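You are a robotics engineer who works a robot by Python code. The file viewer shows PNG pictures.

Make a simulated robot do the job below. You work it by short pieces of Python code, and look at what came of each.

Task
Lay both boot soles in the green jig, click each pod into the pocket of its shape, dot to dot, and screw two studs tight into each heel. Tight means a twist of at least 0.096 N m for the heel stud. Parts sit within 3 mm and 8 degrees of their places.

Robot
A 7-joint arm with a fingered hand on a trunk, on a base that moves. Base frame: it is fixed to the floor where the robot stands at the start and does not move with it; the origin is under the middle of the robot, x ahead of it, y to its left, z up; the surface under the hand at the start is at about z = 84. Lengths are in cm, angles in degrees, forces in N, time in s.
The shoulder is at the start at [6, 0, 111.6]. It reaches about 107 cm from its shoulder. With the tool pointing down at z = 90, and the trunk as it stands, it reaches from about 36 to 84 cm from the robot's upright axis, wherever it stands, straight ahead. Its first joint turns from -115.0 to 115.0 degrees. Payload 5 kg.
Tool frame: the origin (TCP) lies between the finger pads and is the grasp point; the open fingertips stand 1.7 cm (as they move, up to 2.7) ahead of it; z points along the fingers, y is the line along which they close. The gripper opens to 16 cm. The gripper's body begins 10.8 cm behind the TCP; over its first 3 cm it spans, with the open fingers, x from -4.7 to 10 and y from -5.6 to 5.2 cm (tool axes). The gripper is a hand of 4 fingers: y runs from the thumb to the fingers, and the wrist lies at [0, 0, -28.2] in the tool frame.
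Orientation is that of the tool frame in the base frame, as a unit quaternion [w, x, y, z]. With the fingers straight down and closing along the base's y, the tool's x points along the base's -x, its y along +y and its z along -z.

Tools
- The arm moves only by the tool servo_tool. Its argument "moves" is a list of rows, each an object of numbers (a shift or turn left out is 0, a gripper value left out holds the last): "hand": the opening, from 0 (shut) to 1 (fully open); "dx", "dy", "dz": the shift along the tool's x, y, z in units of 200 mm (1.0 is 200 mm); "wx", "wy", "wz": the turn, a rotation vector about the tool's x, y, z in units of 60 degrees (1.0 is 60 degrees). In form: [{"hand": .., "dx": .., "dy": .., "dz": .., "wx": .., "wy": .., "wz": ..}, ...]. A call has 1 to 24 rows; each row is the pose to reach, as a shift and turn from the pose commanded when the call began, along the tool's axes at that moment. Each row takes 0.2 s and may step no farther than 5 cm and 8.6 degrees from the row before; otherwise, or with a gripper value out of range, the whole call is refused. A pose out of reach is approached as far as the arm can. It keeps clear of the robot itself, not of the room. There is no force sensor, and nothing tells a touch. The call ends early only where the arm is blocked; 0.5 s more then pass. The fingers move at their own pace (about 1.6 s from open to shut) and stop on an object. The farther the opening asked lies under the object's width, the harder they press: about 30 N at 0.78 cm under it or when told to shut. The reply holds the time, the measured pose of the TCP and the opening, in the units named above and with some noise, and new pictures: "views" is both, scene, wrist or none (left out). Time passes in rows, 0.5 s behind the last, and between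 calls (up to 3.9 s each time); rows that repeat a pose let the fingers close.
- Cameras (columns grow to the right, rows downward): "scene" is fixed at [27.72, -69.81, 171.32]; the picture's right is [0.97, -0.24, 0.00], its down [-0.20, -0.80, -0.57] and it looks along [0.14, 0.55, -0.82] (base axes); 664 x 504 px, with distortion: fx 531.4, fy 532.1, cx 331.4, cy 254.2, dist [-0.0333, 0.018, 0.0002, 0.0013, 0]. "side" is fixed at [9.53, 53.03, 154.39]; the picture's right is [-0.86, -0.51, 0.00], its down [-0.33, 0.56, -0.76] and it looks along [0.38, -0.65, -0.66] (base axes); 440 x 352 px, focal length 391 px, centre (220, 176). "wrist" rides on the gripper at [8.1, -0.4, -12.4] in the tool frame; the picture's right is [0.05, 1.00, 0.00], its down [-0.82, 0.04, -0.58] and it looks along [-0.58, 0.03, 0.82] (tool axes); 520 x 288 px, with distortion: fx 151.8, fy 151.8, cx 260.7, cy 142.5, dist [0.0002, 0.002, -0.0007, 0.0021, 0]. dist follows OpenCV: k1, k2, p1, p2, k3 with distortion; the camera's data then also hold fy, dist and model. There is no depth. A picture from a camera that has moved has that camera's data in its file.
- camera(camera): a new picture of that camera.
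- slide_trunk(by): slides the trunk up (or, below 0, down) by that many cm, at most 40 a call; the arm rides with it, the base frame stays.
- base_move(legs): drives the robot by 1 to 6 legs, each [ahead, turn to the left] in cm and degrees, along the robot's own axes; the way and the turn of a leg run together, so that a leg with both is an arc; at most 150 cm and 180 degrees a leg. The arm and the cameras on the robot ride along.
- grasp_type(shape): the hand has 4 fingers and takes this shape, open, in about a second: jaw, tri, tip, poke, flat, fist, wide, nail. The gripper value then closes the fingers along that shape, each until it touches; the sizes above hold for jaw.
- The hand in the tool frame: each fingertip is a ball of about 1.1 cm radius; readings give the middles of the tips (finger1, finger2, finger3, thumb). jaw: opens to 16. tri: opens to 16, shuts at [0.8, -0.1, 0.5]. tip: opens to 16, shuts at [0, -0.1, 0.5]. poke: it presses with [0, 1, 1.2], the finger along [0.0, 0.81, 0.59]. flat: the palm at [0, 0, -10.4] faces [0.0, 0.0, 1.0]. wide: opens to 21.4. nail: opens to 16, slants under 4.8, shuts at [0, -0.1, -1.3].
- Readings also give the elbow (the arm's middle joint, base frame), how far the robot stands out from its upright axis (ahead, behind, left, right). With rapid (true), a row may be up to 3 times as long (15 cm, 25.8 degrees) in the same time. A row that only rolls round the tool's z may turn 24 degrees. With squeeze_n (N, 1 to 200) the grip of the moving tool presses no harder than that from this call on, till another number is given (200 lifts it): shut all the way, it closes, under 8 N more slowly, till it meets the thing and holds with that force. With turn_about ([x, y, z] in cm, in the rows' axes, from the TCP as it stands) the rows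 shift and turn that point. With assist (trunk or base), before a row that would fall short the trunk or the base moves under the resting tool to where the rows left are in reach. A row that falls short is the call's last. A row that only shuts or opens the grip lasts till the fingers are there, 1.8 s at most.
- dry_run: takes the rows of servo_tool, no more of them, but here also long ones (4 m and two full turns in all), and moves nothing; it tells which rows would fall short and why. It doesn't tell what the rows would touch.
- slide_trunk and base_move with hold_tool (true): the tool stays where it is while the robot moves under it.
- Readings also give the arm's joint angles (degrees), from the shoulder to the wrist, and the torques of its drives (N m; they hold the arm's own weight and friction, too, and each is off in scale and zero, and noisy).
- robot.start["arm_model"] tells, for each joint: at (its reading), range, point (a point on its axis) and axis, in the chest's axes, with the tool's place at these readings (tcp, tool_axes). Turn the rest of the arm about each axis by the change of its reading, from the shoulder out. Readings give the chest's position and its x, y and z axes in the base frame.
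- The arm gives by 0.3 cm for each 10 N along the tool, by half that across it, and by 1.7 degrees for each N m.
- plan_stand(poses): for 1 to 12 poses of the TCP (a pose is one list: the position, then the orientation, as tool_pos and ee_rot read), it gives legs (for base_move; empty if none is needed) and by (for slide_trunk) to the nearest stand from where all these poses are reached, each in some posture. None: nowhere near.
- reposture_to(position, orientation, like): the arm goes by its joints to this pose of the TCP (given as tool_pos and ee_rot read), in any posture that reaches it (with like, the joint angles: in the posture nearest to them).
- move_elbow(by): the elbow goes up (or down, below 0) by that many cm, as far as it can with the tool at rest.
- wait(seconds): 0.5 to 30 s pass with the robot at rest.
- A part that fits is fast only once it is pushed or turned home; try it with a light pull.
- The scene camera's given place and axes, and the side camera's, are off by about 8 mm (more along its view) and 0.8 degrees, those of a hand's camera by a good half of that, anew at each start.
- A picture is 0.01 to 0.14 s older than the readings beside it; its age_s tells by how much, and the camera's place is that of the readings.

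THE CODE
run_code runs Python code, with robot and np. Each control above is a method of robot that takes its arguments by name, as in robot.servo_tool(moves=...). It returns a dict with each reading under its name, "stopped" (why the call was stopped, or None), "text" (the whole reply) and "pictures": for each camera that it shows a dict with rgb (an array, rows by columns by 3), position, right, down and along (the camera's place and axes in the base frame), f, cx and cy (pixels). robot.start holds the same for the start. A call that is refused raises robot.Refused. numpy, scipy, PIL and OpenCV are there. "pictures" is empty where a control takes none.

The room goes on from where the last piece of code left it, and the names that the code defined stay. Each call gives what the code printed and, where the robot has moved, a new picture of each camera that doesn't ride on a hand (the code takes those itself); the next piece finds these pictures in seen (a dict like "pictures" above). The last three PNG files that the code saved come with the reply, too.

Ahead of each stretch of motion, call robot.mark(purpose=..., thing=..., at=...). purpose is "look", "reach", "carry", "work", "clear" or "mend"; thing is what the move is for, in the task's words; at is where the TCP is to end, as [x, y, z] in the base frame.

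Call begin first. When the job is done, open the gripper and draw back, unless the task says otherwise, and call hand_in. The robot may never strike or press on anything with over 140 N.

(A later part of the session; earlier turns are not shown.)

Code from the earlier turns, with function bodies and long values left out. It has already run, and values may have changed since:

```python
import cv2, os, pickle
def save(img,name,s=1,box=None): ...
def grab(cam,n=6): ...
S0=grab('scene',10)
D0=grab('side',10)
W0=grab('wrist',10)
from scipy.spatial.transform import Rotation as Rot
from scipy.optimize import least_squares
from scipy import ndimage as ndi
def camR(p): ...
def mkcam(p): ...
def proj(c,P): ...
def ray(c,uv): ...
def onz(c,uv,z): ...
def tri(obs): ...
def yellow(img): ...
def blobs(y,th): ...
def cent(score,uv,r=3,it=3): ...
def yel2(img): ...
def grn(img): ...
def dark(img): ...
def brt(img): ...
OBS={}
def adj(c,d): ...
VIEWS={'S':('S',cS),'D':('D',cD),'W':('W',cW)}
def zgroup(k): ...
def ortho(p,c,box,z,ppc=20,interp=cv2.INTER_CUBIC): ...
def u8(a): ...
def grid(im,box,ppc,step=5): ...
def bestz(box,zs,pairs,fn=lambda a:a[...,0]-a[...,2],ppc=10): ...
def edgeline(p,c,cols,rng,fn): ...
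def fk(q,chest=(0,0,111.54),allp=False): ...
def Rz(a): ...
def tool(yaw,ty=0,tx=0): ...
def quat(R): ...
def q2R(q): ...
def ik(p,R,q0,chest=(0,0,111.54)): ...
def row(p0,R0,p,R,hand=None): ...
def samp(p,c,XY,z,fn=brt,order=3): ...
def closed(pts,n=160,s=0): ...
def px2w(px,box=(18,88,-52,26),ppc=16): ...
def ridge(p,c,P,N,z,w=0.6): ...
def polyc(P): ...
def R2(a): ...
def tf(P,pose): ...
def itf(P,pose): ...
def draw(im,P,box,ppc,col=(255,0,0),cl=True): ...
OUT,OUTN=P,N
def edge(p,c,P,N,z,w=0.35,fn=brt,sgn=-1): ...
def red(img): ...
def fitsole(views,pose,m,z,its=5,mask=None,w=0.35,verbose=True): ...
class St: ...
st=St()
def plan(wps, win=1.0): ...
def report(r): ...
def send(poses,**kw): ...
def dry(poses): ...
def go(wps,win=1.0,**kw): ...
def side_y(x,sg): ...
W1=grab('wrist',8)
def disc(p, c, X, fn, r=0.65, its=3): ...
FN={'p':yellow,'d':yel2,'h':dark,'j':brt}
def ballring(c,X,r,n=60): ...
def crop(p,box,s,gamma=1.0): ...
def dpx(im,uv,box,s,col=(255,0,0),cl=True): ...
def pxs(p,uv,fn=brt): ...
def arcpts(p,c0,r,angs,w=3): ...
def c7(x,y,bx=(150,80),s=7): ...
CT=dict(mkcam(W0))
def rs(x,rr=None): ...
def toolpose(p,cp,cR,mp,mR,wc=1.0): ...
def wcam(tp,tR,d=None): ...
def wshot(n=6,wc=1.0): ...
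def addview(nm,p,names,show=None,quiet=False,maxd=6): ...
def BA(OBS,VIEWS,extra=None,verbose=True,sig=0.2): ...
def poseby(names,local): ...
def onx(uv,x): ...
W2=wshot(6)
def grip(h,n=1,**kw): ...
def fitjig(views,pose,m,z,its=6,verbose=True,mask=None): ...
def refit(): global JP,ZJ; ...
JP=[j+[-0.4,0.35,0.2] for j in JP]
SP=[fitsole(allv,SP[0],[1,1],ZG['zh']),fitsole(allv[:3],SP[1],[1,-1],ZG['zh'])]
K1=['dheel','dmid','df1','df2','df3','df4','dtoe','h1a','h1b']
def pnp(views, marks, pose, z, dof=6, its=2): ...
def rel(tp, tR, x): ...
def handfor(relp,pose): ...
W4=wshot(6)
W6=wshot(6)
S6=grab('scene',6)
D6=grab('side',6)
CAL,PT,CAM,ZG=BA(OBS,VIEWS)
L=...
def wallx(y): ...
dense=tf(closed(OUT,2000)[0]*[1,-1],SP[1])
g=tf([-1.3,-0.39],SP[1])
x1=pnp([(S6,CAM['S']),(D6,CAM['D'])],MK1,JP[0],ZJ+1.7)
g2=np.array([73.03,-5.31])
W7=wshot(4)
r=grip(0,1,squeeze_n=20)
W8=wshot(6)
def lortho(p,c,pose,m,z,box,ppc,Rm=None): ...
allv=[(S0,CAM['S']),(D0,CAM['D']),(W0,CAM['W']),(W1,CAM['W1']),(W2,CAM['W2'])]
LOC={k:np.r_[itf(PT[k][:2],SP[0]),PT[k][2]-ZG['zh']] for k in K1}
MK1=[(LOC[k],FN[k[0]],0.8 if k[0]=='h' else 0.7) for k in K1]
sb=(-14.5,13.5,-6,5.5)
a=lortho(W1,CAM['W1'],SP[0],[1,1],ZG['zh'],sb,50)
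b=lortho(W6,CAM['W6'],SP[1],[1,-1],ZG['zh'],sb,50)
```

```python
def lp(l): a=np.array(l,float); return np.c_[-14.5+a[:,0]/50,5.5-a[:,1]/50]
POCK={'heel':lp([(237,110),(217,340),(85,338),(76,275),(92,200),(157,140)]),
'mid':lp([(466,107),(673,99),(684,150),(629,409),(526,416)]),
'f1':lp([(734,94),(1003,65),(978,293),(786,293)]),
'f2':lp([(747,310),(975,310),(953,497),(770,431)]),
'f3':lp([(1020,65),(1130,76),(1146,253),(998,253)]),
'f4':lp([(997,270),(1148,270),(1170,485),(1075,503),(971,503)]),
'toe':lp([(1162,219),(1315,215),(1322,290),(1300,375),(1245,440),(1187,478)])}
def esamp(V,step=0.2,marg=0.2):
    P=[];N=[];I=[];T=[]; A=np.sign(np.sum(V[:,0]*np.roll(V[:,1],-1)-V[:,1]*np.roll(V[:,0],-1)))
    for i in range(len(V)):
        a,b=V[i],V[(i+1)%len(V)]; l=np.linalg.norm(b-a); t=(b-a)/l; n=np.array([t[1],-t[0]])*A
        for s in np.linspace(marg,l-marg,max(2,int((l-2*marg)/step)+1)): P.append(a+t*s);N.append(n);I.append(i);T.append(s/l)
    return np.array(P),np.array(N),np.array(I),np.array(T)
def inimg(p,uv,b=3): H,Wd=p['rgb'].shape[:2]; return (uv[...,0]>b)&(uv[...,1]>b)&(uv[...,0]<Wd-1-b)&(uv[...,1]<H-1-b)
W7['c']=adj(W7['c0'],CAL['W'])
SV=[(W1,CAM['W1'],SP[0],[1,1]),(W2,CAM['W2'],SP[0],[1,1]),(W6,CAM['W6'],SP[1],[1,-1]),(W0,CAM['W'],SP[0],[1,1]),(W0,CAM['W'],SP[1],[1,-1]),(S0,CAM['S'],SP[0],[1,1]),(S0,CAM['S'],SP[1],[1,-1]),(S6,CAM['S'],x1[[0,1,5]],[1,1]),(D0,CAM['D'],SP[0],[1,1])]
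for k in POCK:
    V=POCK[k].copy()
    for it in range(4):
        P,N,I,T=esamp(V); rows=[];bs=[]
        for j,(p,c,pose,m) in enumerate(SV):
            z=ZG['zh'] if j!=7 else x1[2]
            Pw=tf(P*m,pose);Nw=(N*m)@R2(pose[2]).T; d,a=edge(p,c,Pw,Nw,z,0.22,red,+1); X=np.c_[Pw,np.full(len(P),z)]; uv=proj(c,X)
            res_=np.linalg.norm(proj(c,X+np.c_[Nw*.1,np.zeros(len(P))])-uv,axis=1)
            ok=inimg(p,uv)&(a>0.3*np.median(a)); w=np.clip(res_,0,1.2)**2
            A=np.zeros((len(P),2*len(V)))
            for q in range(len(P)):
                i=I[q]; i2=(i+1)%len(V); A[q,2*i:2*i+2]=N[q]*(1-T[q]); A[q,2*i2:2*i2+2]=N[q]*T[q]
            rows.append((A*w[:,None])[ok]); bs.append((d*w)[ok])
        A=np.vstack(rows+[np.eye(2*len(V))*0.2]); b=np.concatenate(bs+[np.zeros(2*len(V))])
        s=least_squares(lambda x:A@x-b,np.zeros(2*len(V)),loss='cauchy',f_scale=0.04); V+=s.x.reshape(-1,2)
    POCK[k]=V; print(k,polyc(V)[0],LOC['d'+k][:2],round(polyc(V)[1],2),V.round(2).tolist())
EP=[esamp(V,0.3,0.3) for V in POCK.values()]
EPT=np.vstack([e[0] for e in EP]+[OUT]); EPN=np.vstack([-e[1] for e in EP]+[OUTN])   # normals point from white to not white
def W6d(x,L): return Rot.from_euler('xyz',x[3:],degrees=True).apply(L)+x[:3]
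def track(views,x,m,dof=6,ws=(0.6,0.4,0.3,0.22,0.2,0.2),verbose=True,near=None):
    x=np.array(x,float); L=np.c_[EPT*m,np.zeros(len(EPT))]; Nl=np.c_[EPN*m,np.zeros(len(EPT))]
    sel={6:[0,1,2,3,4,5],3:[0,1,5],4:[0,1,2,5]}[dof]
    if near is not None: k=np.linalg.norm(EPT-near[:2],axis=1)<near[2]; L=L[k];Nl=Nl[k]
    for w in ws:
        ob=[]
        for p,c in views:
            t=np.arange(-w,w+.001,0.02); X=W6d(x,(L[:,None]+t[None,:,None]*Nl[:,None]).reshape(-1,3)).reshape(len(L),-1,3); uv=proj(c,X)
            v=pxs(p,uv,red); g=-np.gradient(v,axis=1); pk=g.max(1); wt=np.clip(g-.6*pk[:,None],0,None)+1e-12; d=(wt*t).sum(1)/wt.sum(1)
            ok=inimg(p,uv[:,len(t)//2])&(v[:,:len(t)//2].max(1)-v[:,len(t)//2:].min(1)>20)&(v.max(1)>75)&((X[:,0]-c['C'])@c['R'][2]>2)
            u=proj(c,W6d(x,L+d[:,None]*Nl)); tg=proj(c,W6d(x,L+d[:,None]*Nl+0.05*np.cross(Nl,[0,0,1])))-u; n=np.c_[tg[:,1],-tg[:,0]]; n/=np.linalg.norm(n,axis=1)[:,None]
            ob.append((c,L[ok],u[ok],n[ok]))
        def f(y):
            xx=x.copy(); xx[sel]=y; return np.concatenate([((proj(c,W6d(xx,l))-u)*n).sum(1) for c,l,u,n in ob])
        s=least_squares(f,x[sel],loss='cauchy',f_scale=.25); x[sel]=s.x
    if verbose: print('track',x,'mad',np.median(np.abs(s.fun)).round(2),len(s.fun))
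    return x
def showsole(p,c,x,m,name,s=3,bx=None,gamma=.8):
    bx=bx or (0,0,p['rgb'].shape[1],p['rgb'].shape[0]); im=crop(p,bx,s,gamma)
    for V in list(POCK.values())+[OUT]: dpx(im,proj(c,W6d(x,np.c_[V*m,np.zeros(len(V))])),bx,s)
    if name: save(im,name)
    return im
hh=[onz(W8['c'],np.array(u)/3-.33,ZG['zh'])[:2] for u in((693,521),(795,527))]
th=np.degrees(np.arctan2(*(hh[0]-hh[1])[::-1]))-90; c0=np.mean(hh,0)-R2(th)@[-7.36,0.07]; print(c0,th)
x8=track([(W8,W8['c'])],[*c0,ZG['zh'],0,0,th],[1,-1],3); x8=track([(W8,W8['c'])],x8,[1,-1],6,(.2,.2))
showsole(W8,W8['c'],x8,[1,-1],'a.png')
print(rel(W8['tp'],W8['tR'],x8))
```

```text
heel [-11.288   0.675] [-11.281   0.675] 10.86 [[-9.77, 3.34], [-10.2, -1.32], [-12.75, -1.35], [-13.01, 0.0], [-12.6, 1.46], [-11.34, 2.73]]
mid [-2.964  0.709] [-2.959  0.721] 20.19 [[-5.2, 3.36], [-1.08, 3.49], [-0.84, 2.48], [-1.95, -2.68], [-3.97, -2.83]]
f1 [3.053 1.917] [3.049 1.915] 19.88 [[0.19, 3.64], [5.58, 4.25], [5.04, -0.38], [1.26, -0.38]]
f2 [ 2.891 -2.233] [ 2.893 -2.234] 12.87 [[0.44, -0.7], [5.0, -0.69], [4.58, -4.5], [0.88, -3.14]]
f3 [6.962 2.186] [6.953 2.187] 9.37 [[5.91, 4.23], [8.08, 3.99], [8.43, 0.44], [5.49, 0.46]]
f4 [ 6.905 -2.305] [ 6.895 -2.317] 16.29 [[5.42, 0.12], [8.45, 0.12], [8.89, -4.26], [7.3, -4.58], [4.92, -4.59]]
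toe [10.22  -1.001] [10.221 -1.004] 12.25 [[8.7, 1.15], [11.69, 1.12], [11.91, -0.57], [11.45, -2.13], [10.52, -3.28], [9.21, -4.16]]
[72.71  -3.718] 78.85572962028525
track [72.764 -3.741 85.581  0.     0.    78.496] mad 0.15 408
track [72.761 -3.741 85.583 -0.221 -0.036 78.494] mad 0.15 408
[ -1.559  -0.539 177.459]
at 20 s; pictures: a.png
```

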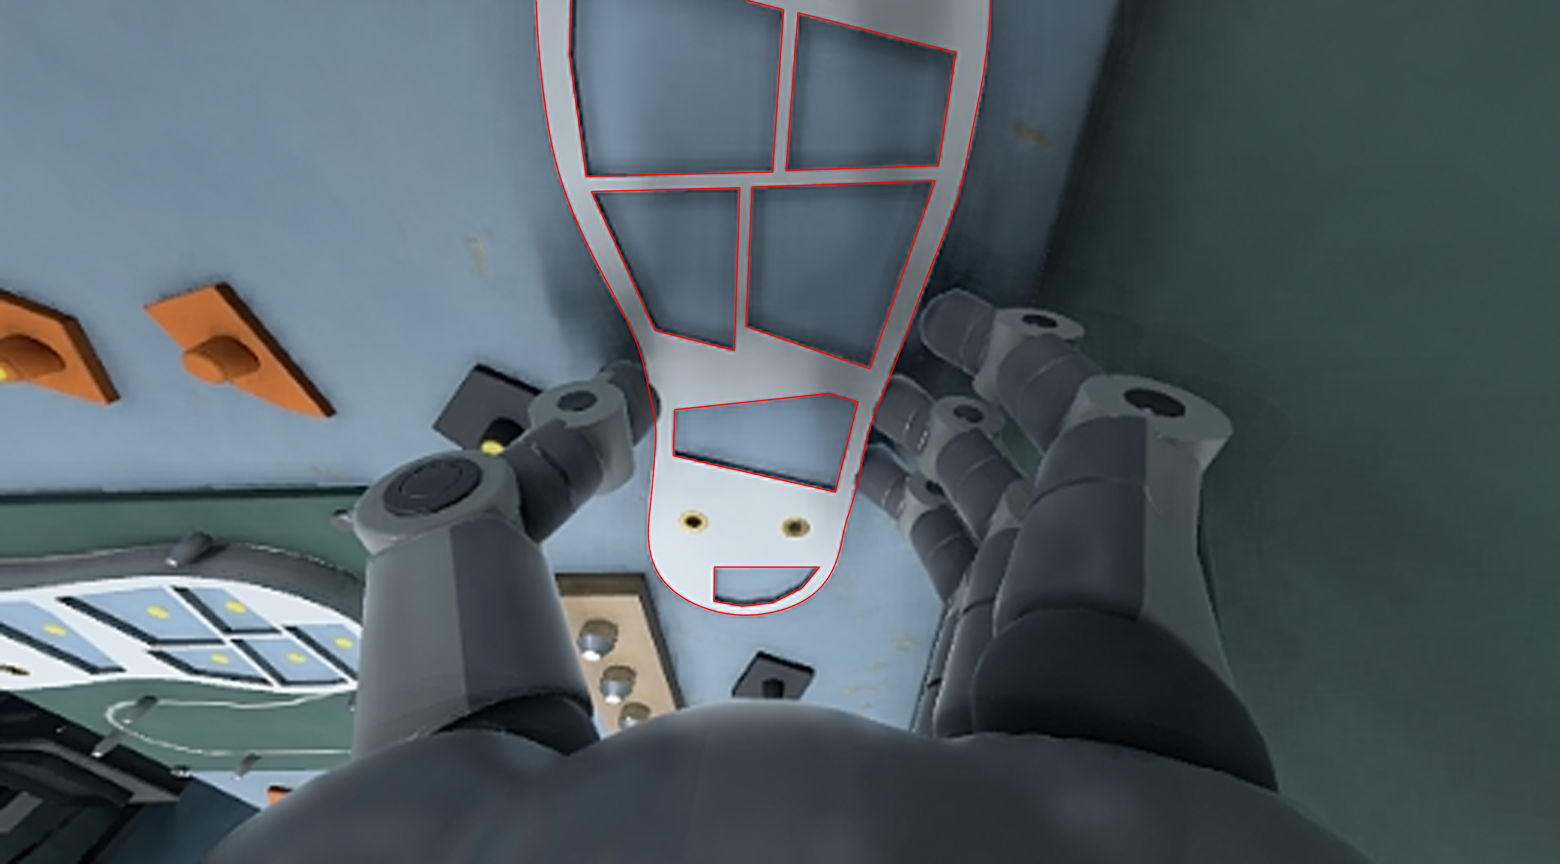

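```python
rp=rel(W8['tp'],W8['tR'],x8); xy,yaw=handfor(rp,JP[1]); print(xy,yaw)
robot.mark(purpose='carry',thing='plain boot sole',at=[*xy,86.6])
r=go([([st.p[0]-0.3,st.p[1],87.6],None,None,0.8)])
print(r['fingertips'])
W9=wshot(4); x9=track([(W9,W9['c'])],x8+[-.3,0,1.75,0,0,0],[1,-1]); print(rel(W9['tp'],W9['tR'],x9),x9[2]-W9['tp'][2]); showsole(W9,W9['c'],x9,[1,-1],'a.png');
```

```text
[ 37.091 -29.039] -182.1645075310359
t 21.2 cmd [72.73 -5.31 87.6 ] err [ 0.02 -0.03  0.07] [-0.16  0.01  0.09] w 7.25 q [  1.  49.  -6.  74. -13.  67. -17.] stopped None
[[2.97, 5.55, 0.73], [-0.08, 4.37, 0.72], [-2.99, 4.04, 0.61], [-0.01, -5.04, 0.37]]
track [72.397 -3.679 87.264  0.3    1.485 78.544] mad 0.13 407
[ -1.567  -0.54  177.465] -0.3975904145234921
at 21 s; pictures: scene, side, a.png
```

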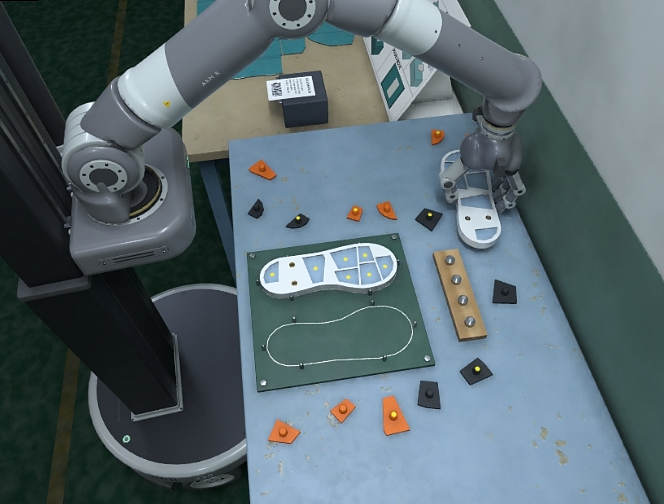

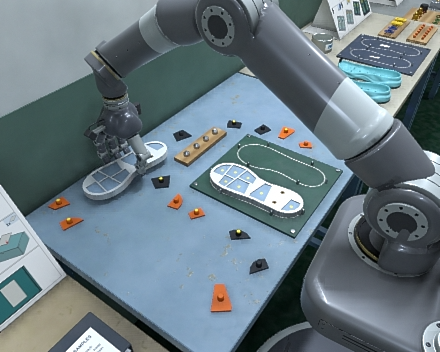

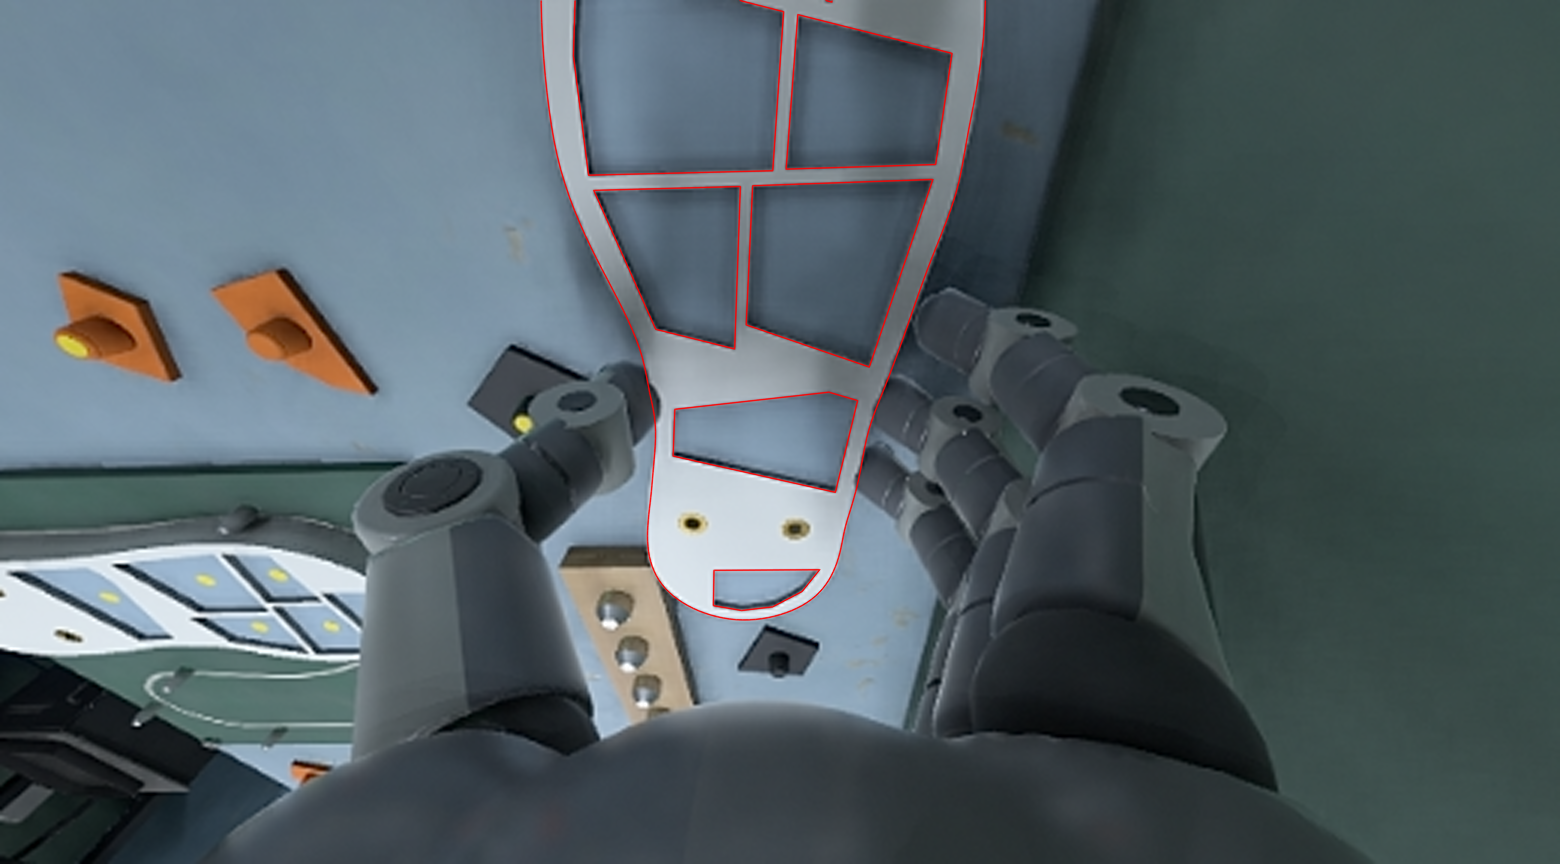

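```python
r=go([([st.p[0]-2,st.p[1]-0.5,92],None,None,2.2),([*xy,92],tool(yaw),None,3.8),([*xy,89.4],None,None,2)])
print(r['fingertips'])
S10=grab('scene',4); D10=grab('side',4); W10=wshot(6)
x10=track([(W10,W10['c'])],[*JP[1][:2],89.0,0,1.5,JP[1][2]],[1,-1]); print(rel(W10['tp'],W10['tR'],x10),x10[2]-W10['tp'][2]); showsole(W10,W10['c'],x10,[1,-1],'a.png')
xs=track([(S10,CAM['S']),(D10,CAM['D'])],x10,[1,-1]); print(JP[1])
x1w=pnp([(W10,W10['c'])],MK1,x1[[0,1,5]],x1[2],4); x1s=track([(S10,CAM['S']),(D10,CAM['D'])],x1,[1,1],4)
```

```text
t 24.7 cmd [ 37.09 -29.04  89.4 ] err [ 0.12 -0.29 -0.02] [ 0.23 -0.    0.1 ] w 7.24 q [ 16.  22. -31. 125.   7.  44.  21.] stopped None
[[2.97, 5.55, 0.73], [-0.03, 4.27, 0.7], [-2.99, 4.04, 0.61], [-0.01, -5.04, 0.37]]
track [ 38.763 -28.675  88.993   0.575   1.743  -4.784] mad 0.14 372
[ -1.579  -0.527 177.288] -0.3957270706303717
track [ 38.835 -28.694  89.06    0.816   1.85   -4.836] mad 0.11 763
[ 38.669 -28.559  -4.705]
pnp [ 39.622 -14.802  86.329   0.      0.     -4.454] n 7 mad px 0.08
track [ 39.724 -14.838  86.405  -0.319  -0.02   -4.661] mad 0.11 741
at 25 s; pictures: scene, side, a.png
```

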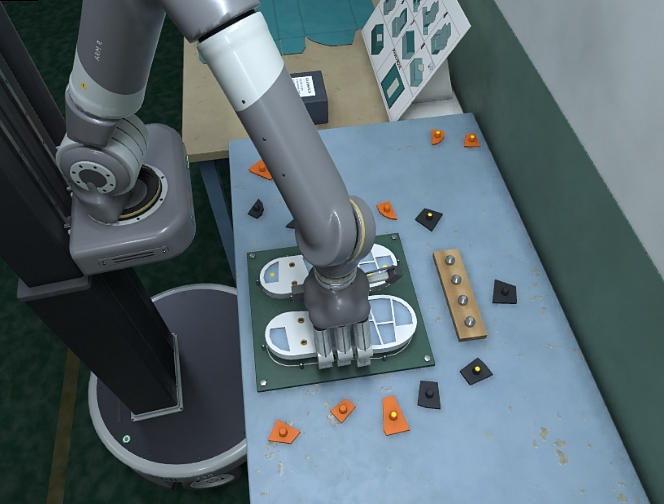

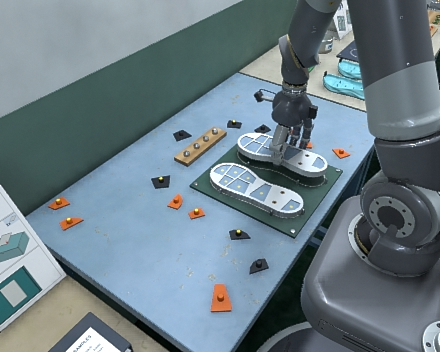

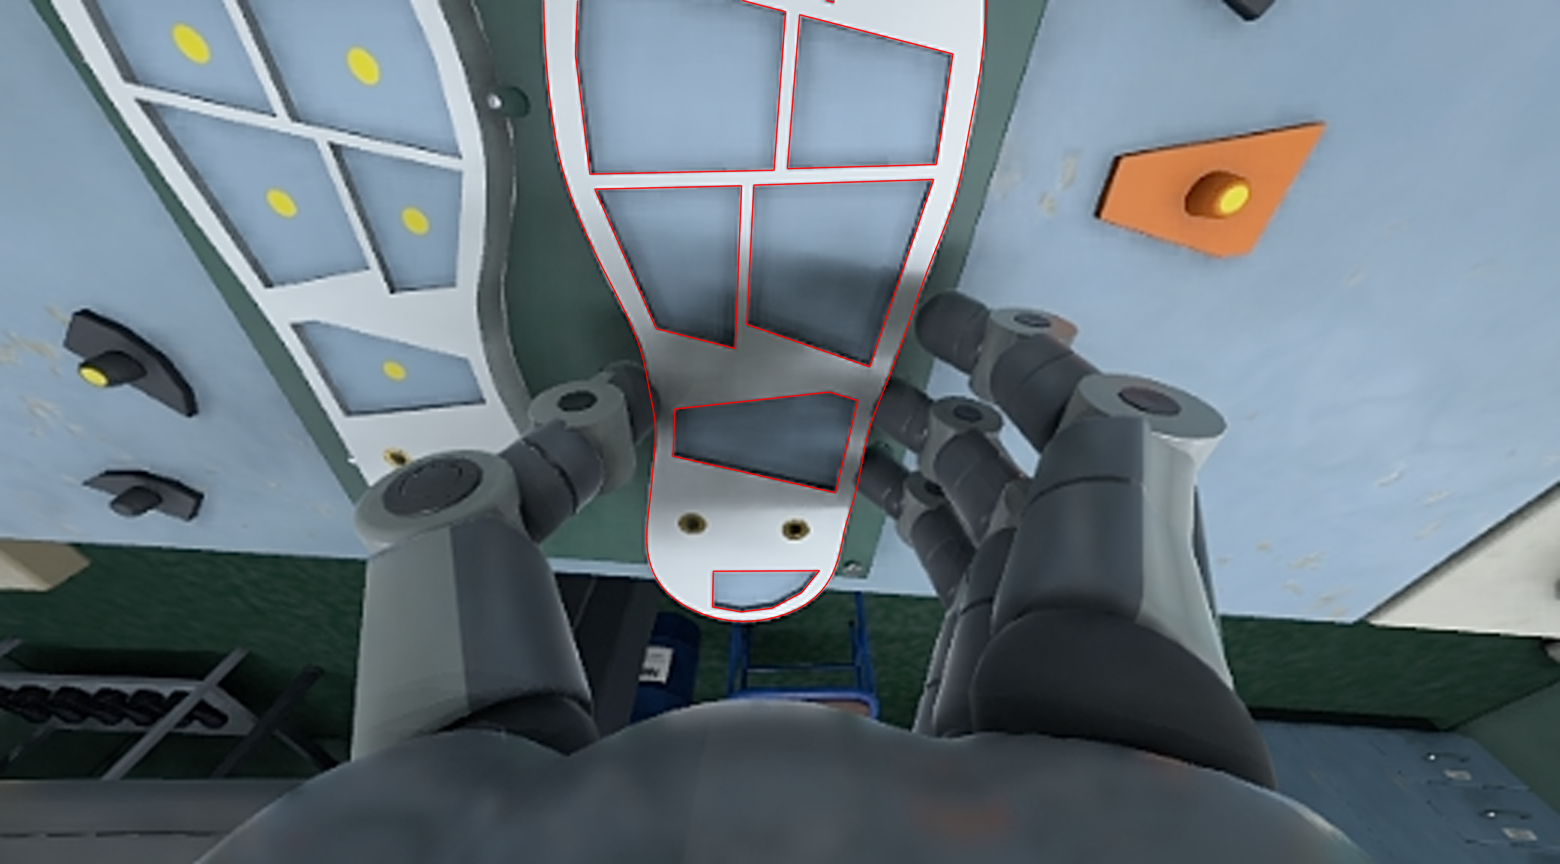

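```python
def settle():
    last=None
    for i in range(30):
        p=robot.camera(camera='wrist')['pictures']['wrist']
        if last is not None and np.abs(p['position']-last).max()<1e-9: break
        last=p['position']
    return i
print(settle()); W10b=wshot(6)
for w in(W10,W10b):
    Rc=camR(w).T@CT['R']; print(w['position']-Rc@CT['C']-st.p, w['position']-st.R@CT['C']-st.p,np.degrees(Rot.from_matrix(Rc@st.R.T).as_rotvec()))
def zgroup(k): return {'p':'zp','d':'zd','h':'zh','j':'zj','e':'ze'}.get(k[0])
FN['e']=yel2
for k in POCK:
    X=W6d(x1s,LOC['d'+k]); PT['e'+k]=X
    OBS['e'+k]={'S':disc(S6,CAM['S'],X,yel2,.7,5)[0],'D':disc(D6,CAM['D'],X,yel2,.7,5)[0]}
addview('W10',W10b,['emid','ef1','ef2','ef3','ef4','pE','pG'])
addview('W6',W6,['eheel','emid','ef1'])
CAL,PT,CAM,ZG=BA(OBS,VIEWS); refit()
x10=track([(W10b,CAM['W10'])],x10,[1,-1]); xs=track([(S10,CAM['S']),(D10,CAM['D'])],x10,[1,-1]); x1s=track([(S10,CAM['S']),(D10,CAM['D'])],x1,[1,1],6)
```

```text
1
[ 0.116 -0.027 -0.02 ] [ 0.101 -0.043 -0.01 ] [ 0.168 -0.07   0.15 ]
[ 0.116 -0.027 -0.02 ] [ 0.101 -0.043 -0.01 ] [ 0.168 -0.07   0.15 ]
emid [0.5 0.4]; ef1 [0.8 1.1]; ef2 [0.6 0.9]; ef3 [1.2 1.9]; ef4 [0.6 1.4]; pE [1.5 0.4]; pG [-0.4  1. ]; 
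eheel [0.5 0.3]; emid [0.2 0.2]; ef1 [-0.1  0.1]; 
S [ 0.148 -0.376  0.571 -0.014 -1.1   -0.142]
D [ 0.542  0.358  0.289 -0.07  -0.179  0.223]
W [ 0.504  0.163 -0.411  0.337 -0.502  0.25 ]
sdW [0.035 0.037 0.066 0.072 0.08  0.09 ] {'zd': 85.237, 'ze': 86.065, 'zh': 85.597, 'zj': 84.887, 'zp': 85.443} sdX [0.046 0.053 0.079]
pw [[ 0.013 -0.005 -0.016  0.044 -0.04  -0.001]
 [ 0.021  0.062  0.069  0.031  0.022 -0.041]
 [-0.035 -0.028 -0.091  0.005 -0.019  0.04 ]
 [ 0.004 -0.033  0.012  0.003  0.066  0.022]
 [ 0.007 -0.013  0.015 -0.032 -0.015  0.05 ]
 [ 0.003 -0.004 -0.025  0.008 -0.042 -0.03 ]]
S 0.09 j4; D 0.22 j4; W 0.07 j3; W1 0.10 j2; W2 0.07 h1b; W4 0.05 pD; W6 0.07 pF; W10 0.02 emid
jig [ 39.762 -14.8    -4.844] mad 0.038 393
jig [ 38.519 -28.54   -4.749] mad 0.043 384
ZJ 84.68
track [ 38.808 -28.672  89.032   0.676   1.753  -4.826] mad 0.14 371
track [ 38.799 -28.681  89.066   0.823   1.847  -4.853] mad 0.11 768
track [ 39.691 -14.823  86.413  -0.458   0.012  -4.678] mad 0.11 742
at 25 s; pictures: none, as the robot has not moved
```

```python
st.p=st.p+[0.08,-0.04,0.02]     # book-keeping: constant offset of my start estimate
def toolpose(p,cp,cR,mp,mR,wc=1.0):
    Rc=camR(p).T@CT['R']; R=Rot.from_matrix([Rc,mR,cR]).mean([2,1,wc*.5]).as_matrix(); pc=p['position']-R@CT['C']
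    wm=1.0 if np.linalg.norm(mp-pc)<0.13 else 0.0
    return (2*pc+wm*mp+wc*.5*cp)/(2+wm+wc*.5),R
W10b['tp'],W10b['tR']=toolpose(W10b,st.p,st.R,st.mp,st.mR); VIEWS['W10']=('W',wcam(W10b['tp'],W10b['tR']))
def E(x): return Rot.from_euler('xyz',x[3:],degrees=True).as_matrix()
xc=(x10+xs)/2; xt=np.array([38.6,-28.54,86.41,0,0,-4.8])
dR=E(xt)@E(xc).T; pt=xt[:3]+dR@(st.p-xc[:3]); Rt=dR@st.R; print(pt)
robot.mark(purpose='carry',thing='plain boot sole',at=list(pt))
r=go([(pt+[0,0,1.9],Rt,None,1.0),(pt-[0,0,0.03],None,None,0.8)])
W11=wshot(4); x11=track([(W11,W11['c'])],xt,[1,-1]); showsole(W11,W11['c'],x11,[1,-1],'a.png');
```

```text
[ 36.957 -28.939  86.738]
t 26.0 cmd [ 36.96 -28.94  86.71] err [-0.07 -0.04 -0.04] [ 0.06 -0.09  0.05] w 7.2 q [ 18.  23. -28. 127.  13.  37.  20.] stopped None
track [ 38.574 -28.408  86.489  -0.287  -0.235  -4.937] mad 0.14 365
at 26 s; pictures: scene, side, a.png
```

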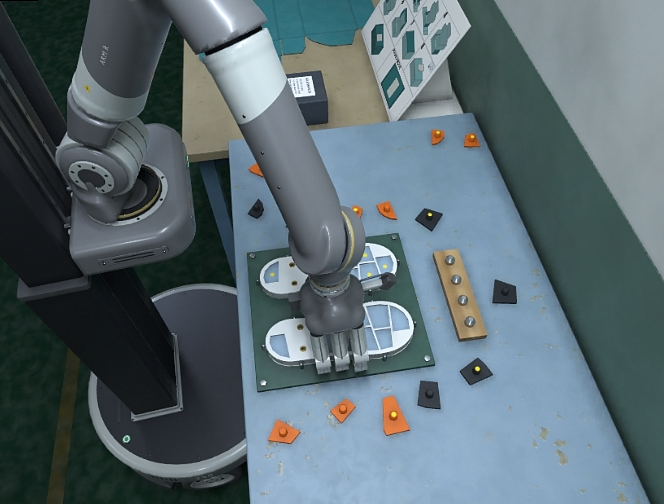

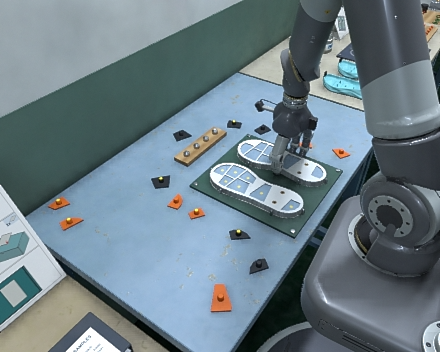

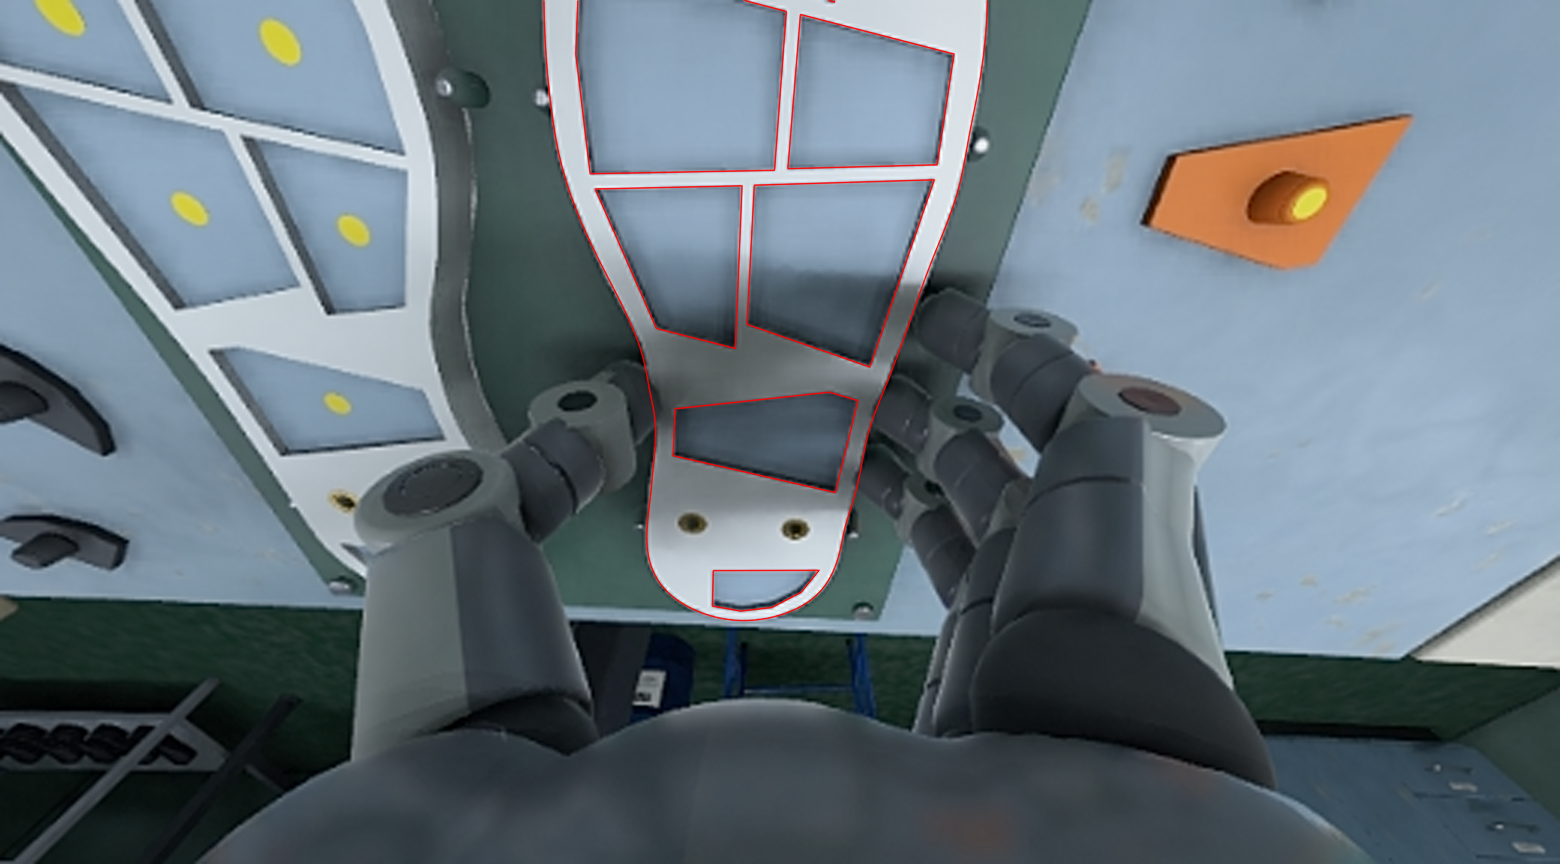

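```python
S11=grab('scene',4); D11=grab('side',4); xs=track([(S11,CAM['S']),(D11,CAM['D'])],xt,[1,-1])
ZT=ZG['zh']-1.67
PC={k:polyc(V)[0] for k,V in POCK.items()}
def blu(img): return img[...,2]
def inset(V,d):
    P,N,I,T=esamp(V,10,0.1); n=np.array([N[I==i][0] for i in range(len(V))]); out=[]
    for i in range(len(V)):
        A=np.array([n[i-1],n[i]]); out.append(V[i]+np.linalg.solve(A,[-d,-d]))
    return np.array(out)
PG={'ins':0.06,'th':0.4,'kh':1.5,'r0':0.75,'r1':0.58}
def podpoly(k,m,ins=None): return inset(POCK[k]-PC[k],PG['ins'] if ins is None else ins)*[1,m]
# coarse match on the top-down map
def coarse(xy,m,p=S0,c=None):
    c=c or CAM['S']; b=(xy[0]-4.5,xy[0]+4.5,xy[1]-4.5,xy[1]+4.5); im=ortho(p,c,b,ZT+0.2,12); M=im[...,2]<0.62*np.median(im[...,2])
    l,n=ndi.label(ndi.binary_closing(M,iterations=1)); M=ndi.binary_fill_holes(l==np.bincount(l[40:68,40:68][l[40:68,40:68]>0]).argmax())
    cy,cx=ndi.center_of_mass(M); out=[]
    for k in POCK:
        best=(0,0)
        for a in range(0,360,3):
            V=podpoly(k,m,0.02)@R2(a).T; T=np.zeros(M.shape,np.uint8); cv2.fillPoly(T,[np.round((np.c_[cx+V[:,0]*12,cy-V[:,1]*12])*16).astype(np.int32)],1,8,4)
            iou=(M&(T>0)).sum()/(M|(T>0)).sum()
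            if iou>best[0]: best=(iou,a)
        out.append((round(best[0],3),k,best[1]))
    out.sort(reverse=True); return np.array([b[0]+(cx+.5)/12,b[3]-(cy+.5)/12]),out[:3]
PODS={}
for nm,xy,m in [(k,PT[k][:2],1) for k in('pA','pB','pC','pD','pE','pF','pG')]+[('qa',(30.7,16),-1),('qb',(27.9,4.9),-1),('qc',(54.4,-2),-1),('qd',(70.2,-27),-1),('qe',(49.8,-42.3),-1),('qf',(35,-41.3),-1),('qg',(24.7,-42.6),-1)]:
    c0,o=coarse(xy,m); print(nm,c0,o); PODS[nm]=dict(k=o[0][1],m=m,x=np.r_[c0,ZT,0,0,o[0][2]])
```

```text
track [ 38.549 -28.47   86.452  -0.22    0.111  -4.858] mad 0.11 802
pA [72.683 16.589] [(np.float64(0.912), 'toe', 336), (np.float64(0.849), 'heel', 165), (np.float64(0.788), 'f2', 81)]
pB [79.929 13.273] [(np.float64(0.925), 'f2', 267), (np.float64(0.847), 'toe', 162), (np.float64(0.825), 'heel', 357)]
pC [48.063 -1.255] [(np.float64(0.925), 'f3', 327), (np.float64(0.805), 'heel', 339), (np.float64(0.763), 'toe', 153)]
pD [62.599 -6.21 ] [(np.float64(0.978), 'f1', 219), (np.float64(0.796), 'f4', 303), (np.float64(0.692), 'mid', 114)]
pE [35.993 -0.475] [(np.float64(0.938), 'heel', 132), (np.float64(0.908), 'toe', 300), (np.float64(0.828), 'f2', 42)]
pF [ 59.217 -40.128] [(np.float64(0.965), 'f4', 105), (np.float64(0.802), 'f2', 24), (np.float64(0.772), 'f1', 21)]
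pG [ 43.074 -44.28 ] [(np.float64(0.973), 'mid', 177), (np.float64(0.741), 'f4', 354), (np.float64(0.672), 'f1', 54)]
qa [31.069 15.903] [(np.float64(0.939), 'mid', 213), (np.float64(0.73), 'f4', 33), (np.float64(0.686), 'f1', 330)]
qb [28.053  4.904] [(np.float64(0.966), 'heel', 135), (np.float64(0.884), 'toe', 327), (np.float64(0.811), 'f2', 222)]
qc [54.73  -1.964] [(np.float64(0.898), 'toe', 186), (np.float64(0.814), 'heel', 357), (np.float64(0.807), 'f2', 84)]
qd [ 70.413 -26.712] [(np.float64(0.955), 'f1', 249), (np.float64(0.797), 'f4', 165), (np.float64(0.695), 'mid', 351)]
qe [ 50.025 -42.104] [(np.float64(0.965), 'f4', 162), (np.float64(0.811), 'f2', 243), (np.float64(0.763), 'f1', 243)]
qf [ 35.325 -41.219] [(np.float64(0.964), 'f3', 120), (np.float64(0.79), 'heel', 105), (np.float64(0.727), 'toe', 294)]
qg [ 25.    -42.597] [(np.float64(0.953), 'f2', 138), (np.float64(0.81), 'toe', 243), (np.float64(0.789), 'heel', 51)]
at 26 s; pictures: none, as the robot has not moved
```

```python
def podobs(views,x,k,m,w,fn=blu,mask=None):
    V=podpoly(k,m); P,N,I,T=esamp(V,0.15,0.25); ob=[]
    for p,c in views:
        Rm=E(x); Cl=Rm.T@(c['C']-x[:3]); face=((Cl[:2]-P)*N).sum(1)>0
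        L=np.c_[P,np.where(face,0,PG['th'])]; Nl=np.c_[N,np.zeros(len(P))]
        t=np.arange(-w,w+.001,0.02); X=W6d(x,(L[:,None]+t[None,:,None]*Nl[:,None]).reshape(-1,3)).reshape(len(L),-1,3)
        if ((X[:,0]-c['C'])@c['R'][2]).min()<2: continue
        uv=proj(c,X); v=pxs(p,uv,fn); g=np.gradient(v,axis=1); pk=g.max(1); wt=np.clip(g-.6*pk[:,None],0,None)+1e-12; d=(wt*t).sum(1)/wt.sum(1)
        ok=inimg(p,uv[:,len(t)//2])&(v[:,len(t)//2:].max(1)-v[:,:len(t)//2].min(1)>20)
        # hidden by the knob?
        for zz in np.linspace(PG['th'],PG['kh'],5):
            s=(zz-L[:,2])/(Cl[2]-L[:,2]); ok&=np.linalg.norm(P+(Cl[:2]-P)*s[:,None],axis=1)>0.9
        if mask is not None: ok&=mask(p,uv[:,len(t)//2])
        u=proj(c,W6d(x,L+d[:,None]*Nl)); tg=proj(c,W6d(x,L+d[:,None]*Nl+0.05*np.cross(Nl,[0,0,1])))-u; n=np.c_[tg[:,1],-tg[:,0]]; n/=np.linalg.norm(n,axis=1)[:,None]
        if ok.any(): ob.append((c,L[ok],u[ok],n[ok],Nl[ok],~face[ok]))
    return ob
def trackpod(views,x,k,m,dof=3,ws=(0.45,0.3,0.22,0.2),verbose=False,mask=None,fn=blu):
    x=np.array(x,float); sel={6:[0,1,2,3,4,5],3:[0,1,5],4:[0,1,2,5]}[dof]
    for w in ws:
        ob=podobs(views,x,k,m,w,fn,mask)
        def f(y):
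            xx=x.copy(); xx[sel]=y; return np.concatenate([((proj(o[0],W6d(xx,o[1]))-o[2])*o[3]).sum(1) for o in ob])
        s=least_squares(f,x[sel],loss='cauchy',f_scale=.25); x[sel]=s.x
    if verbose: print('pod',x,'mad',np.median(np.abs(s.fun)).round(2),len(s.fun))
    return x
def drawpod(im,c,x,k,m,bx,s,col=(255,0,0),knob=True):
    V=podpoly(k,m); dpx(im,proj(c,W6d(x,np.c_[V,np.full(len(V),PG['th'])])),bx,s,col)
    t=np.linspace(0,2*np.pi,40)
    if knob:
        for r_,z in((PG['r0'],PG['th']),(PG['r1'],PG['kh'])): dpx(im,proj(c,W6d(x,np.c_[r_*np.cos(t),r_*np.sin(t),np.full(40,z)])),bx,s,(0,255,0))
base=[(S0,CAM['S']),(D0,CAM['D'])]
PV={'pA':['W','W1'],'pB':['W','W1'],'pC':['W','W1','W2','W6'],'pD':['W','W4'],'pE':['W4','W10'],'pF':['W','W6'],'pG':['W','W4','W10'],'qa':[],'qb':['W10'],'qc':['W','W6'],'qd':['W6'],'qe':['W','W4'],'qf':['W4'],'qg':[]}
WP={'W':W0,'W1':W1,'W2':W2,'W4':W4,'W6':W6,'W10':W10b}
def vws(n): return [(S0,CAM['S']),(D0,CAM['D'])]+[(WP[v],CAM[v]) for v in PV[n]]
for rep in range(3):
    for n,d in PODS.items(): d['x'][2]=ZT; d['x']=trackpod(vws(n),d['x'],d['k'],d['m'])
    OB={n:podobs(vws(n),d['x'],d['k'],d['m'],.2) for n,d in PODS.items()}
    def f(y):
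        r=[]
        for i,(n,d) in enumerate(PODS.items()):
            xx=d['x'].copy(); xx[:2]+=y[3+2*i:5+2*i]; xx[2]+=y[2]
            for c,L,u,nn,Nl,top in OB[n]: r.append(((proj(c,W6d(xx,L-y[0]*Nl+np.outer(top,[0,0,y[1]])))-u)*nn).sum(1))
        return np.concatenate(r)
    s=least_squares(f,np.zeros(3+28),loss='cauchy',f_scale=.25); PG['ins']+=s.x[0]; PG['th']+=s.x[1]; ZT+=s.x[2]; print(PG,ZT,np.median(np.abs(s.fun)))
PG['kh']=ZG['zp']-ZT
for n,d in PODS.items():
    d['x']=trackpod(vws(n),d['x'],d['k'],d['m']); print(n,d['k'],d['x'],(PT[n][:2]-d['x'][:2]) if n in PT else '',trackpod(vws(n)[:1],d['x'],d['k'],d['m'])[[0,1,5]]-d['x'][[0,1,5]])
ims=[]
for p,c,n in((W10b,CAM['W10'],'pG'),(W2,CAM['W2'],'pC'),(W4,CAM['W4'],'pE'),(W6,CAM['W6'],'qc')):
    d=PODS[n]; u=proj(c,d['x'][:3]).astype(int); bx=(u[0]-45,u[1]-30,u[0]+45,u[1]+30); im=crop(p,bx,8,.7); drawpod(im,c,d['x'],d['k'],d['m'],bx,8); ims.append(im)
save(np.vstack([np.hstack(ims[:2]),np.hstack(ims[2:])]),'a.png')
```

```text
{'ins': np.float64(0.042881351543843406), 'th': np.float64(0.34561850409128747), 'kh': 1.5, 'r0': 0.75, 'r1': 0.58} 83.92402828966956 0.10946411479322246
{'ins': np.float64(0.04101587360810565), 'th': np.float64(0.3368902129596761), 'kh': 1.5, 'r0': 0.75, 'r1': 0.58} 83.92501267766478 0.10883001260029518
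{'ins': np.float64(0.04074799542211515), 'th': np.float64(0.3355243737605686), 'kh': 1.5, 'r0': 0.75, 'r1': 0.58} 83.92525321869329 0.10873641203748141
pA toe [ 72.668  16.67   83.925   0.      0.    335.146] [0.055 0.01 ] [-0.021 -0.09  -0.408]
pB f2 [ 79.895  13.412  83.925   0.      0.    263.627] [ 0.059 -0.027] [-0.025 -0.061 -0.388]
pC f3 [ 48.091  -1.172  83.925   0.      0.    327.493] [-0.008 -0.007] [ 0.004 -0.062 -1.651]
pD f1 [ 62.629  -6.189  83.925   0.      0.    218.513] [-0.013  0.007] [-0.004  0.004 -0.046]
pE heel [ 36.015  -0.414  83.925   0.      0.    131.046] [0.001 0.015] [-0.001 -0.012 -0.18 ]
pF f4 [ 59.227 -40.113  83.925   0.      0.    106.269] [-0.007  0.041] [ 0.004  0.011 -0.007]
pG mid [ 43.093 -44.205  83.925   0.      0.    177.407] [ 0.009 -0.003] [-0.022 -0.02  -0.44 ]
qa mid [ 31.075  16.026  83.925   0.      0.    214.507]  [ 0.009 -0.052  0.109]
qb heel [ 28.092   5.02   83.925   0.      0.    135.738]  [-0.01  -0.029 -0.492]
qc toe [ 54.706  -1.903  83.925   0.      0.    187.533]  [ 0.002 -0.061  0.339]
qd f1 [ 70.411 -26.706  83.925   0.      0.    248.172]  [0.003 0.018 0.275]
qe f4 [ 50.046 -42.081  83.925   0.      0.    160.433]  [-0.01  -0.004  0.462]
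qf f3 [ 35.365 -41.156  83.925   0.      0.    119.049]  [-0.034 -0.032  0.326]
qg f2 [ 25.003 -42.561  83.925   0.      0.    138.847]  [ 0.003  0.002 -0.052]
at 26 s; pictures: a.png
```

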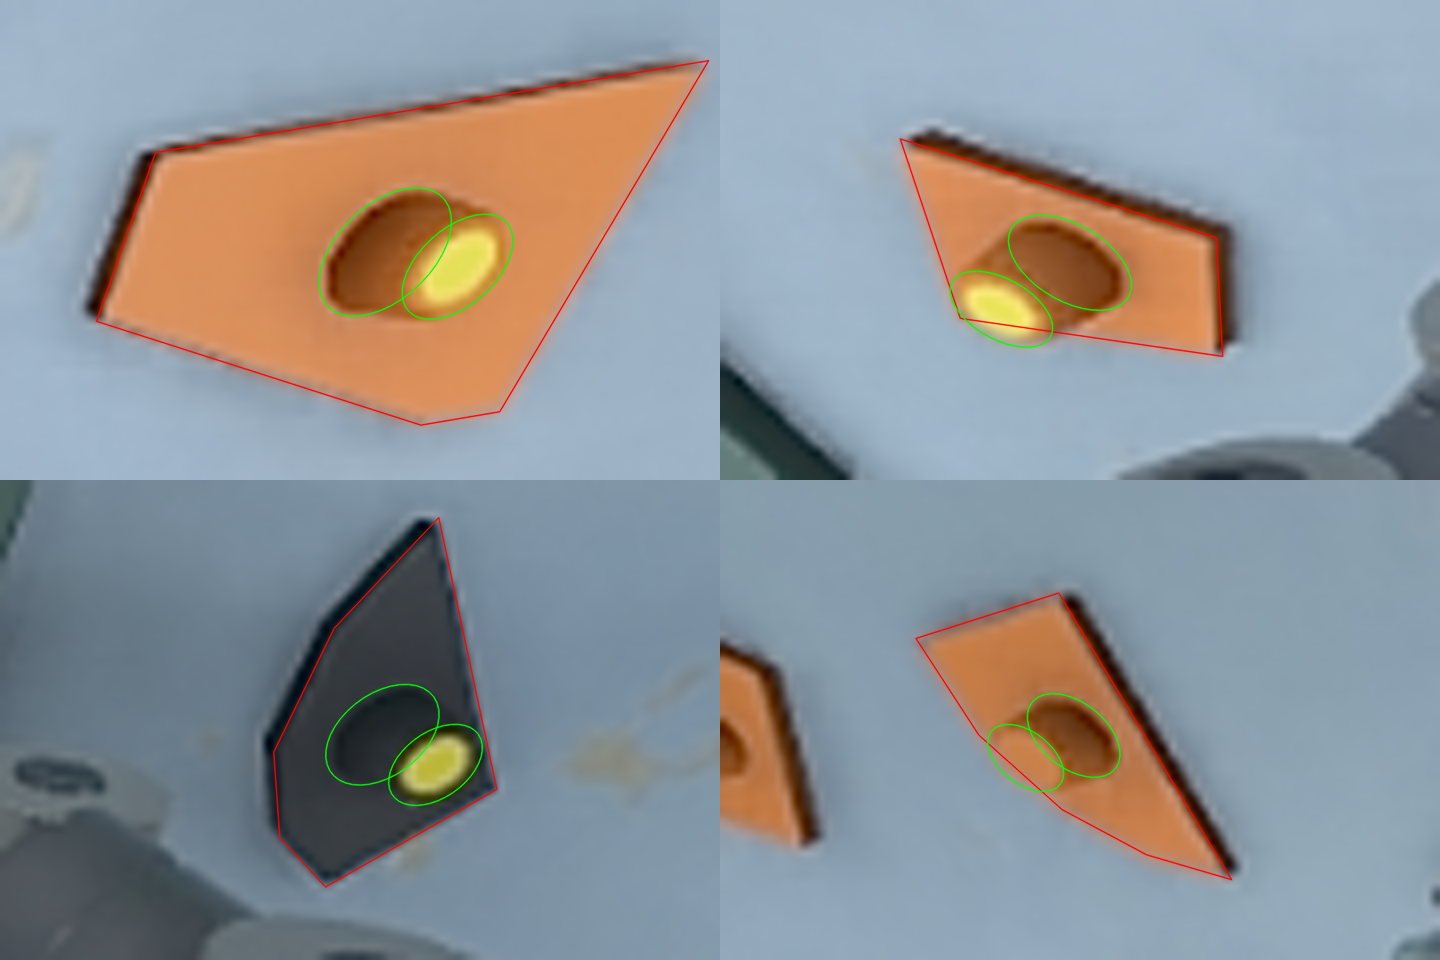

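```python
PG['r0']=0.68;PG['r1']=0.5
robot.mark(purpose='clear',thing='plain boot sole',at=[*st.p[:2],92])
r=grip(0.6,1)
d=PODS['pG']; 
robot.mark(purpose='reach',thing='dotted orange midfoot pod',at=[*d['x'][:2],86.1])
r=go([([*st.p[:2],92],None,None,2.2),([*d['x'][:2],94.5],tool(-182))])
r=robot.grasp_type(shape='tip'); st.h=1.0; report(r); print(r['text'])
S12=grab('scene',6); D12=grab('side',6); W12=wshot(6); save(W12['rgb'],'a.png',3)
```

```text
t 27.5 cmd [ 36.96 -28.94  86.71] err [-0.04 -0.   -0.04] [ 0.06 -0.32  0.05] w 9.7 q [ 18.  23. -28. 128.  13.  37.  19.] stopped None
tips [[3.01, 5.89, 0.6], [0.01, 5.79, 0.56], [-2.99, 5.93, 0.66], [0.05, -6.1, 0.4]]
t 29.6 cmd [ 43.09 -44.2   94.5 ] err [-0.23  0.07 -0.18] [ 0.11 -0.    0.05] w 9.66 q [ 28.  35. -30.  95.   2.  66.   9.] stopped None
t 30.5 cmd [ 43.09 -44.2   94.5 ] err [-0.24  0.1  -0.15] [-0.   -0.23 -0.06] w 15.95 q [ 28.  34. -30.  95.   2.  66.   9.] stopped None
time: 30.5
tool_pos: [42.85, -44.1, 94.35]
ee_rot: [0.0, 1.0, -0.018, 0.002]
grip_width: 15.95
shape: tip
fingertips: [[2.96, 12.37, -1.41], [0.04, 9.04, 0.66], [-3.03, 12.29, -1.44], [-0.02, -9.02, 0.48]]
joint angles: [27.7, 34.5, -30.1, 95.1, 2.4, 65.5, 9.3]
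joint torques: [-0.03, -24.24, -4.73, -10.67, -0.05, -0.14, 0.09]
elbow: [26.9, -13.46, 141.54]
trunk travel left (down, up): [-72.5, 26.5]
robot x, y, heading: [0.38, 0.06, 0.1]
stands out: [53.6, 30.2, 34.5, 58.0]
chest position: [0.04, -0.04, 111.54]
chest axes: [[1.0, 0.0, 0.0], [0.0, 1.0, 0.0001], [0.0, -0.0001, 1.0]]
at 31 s; pictures: scene, side, a.png
```

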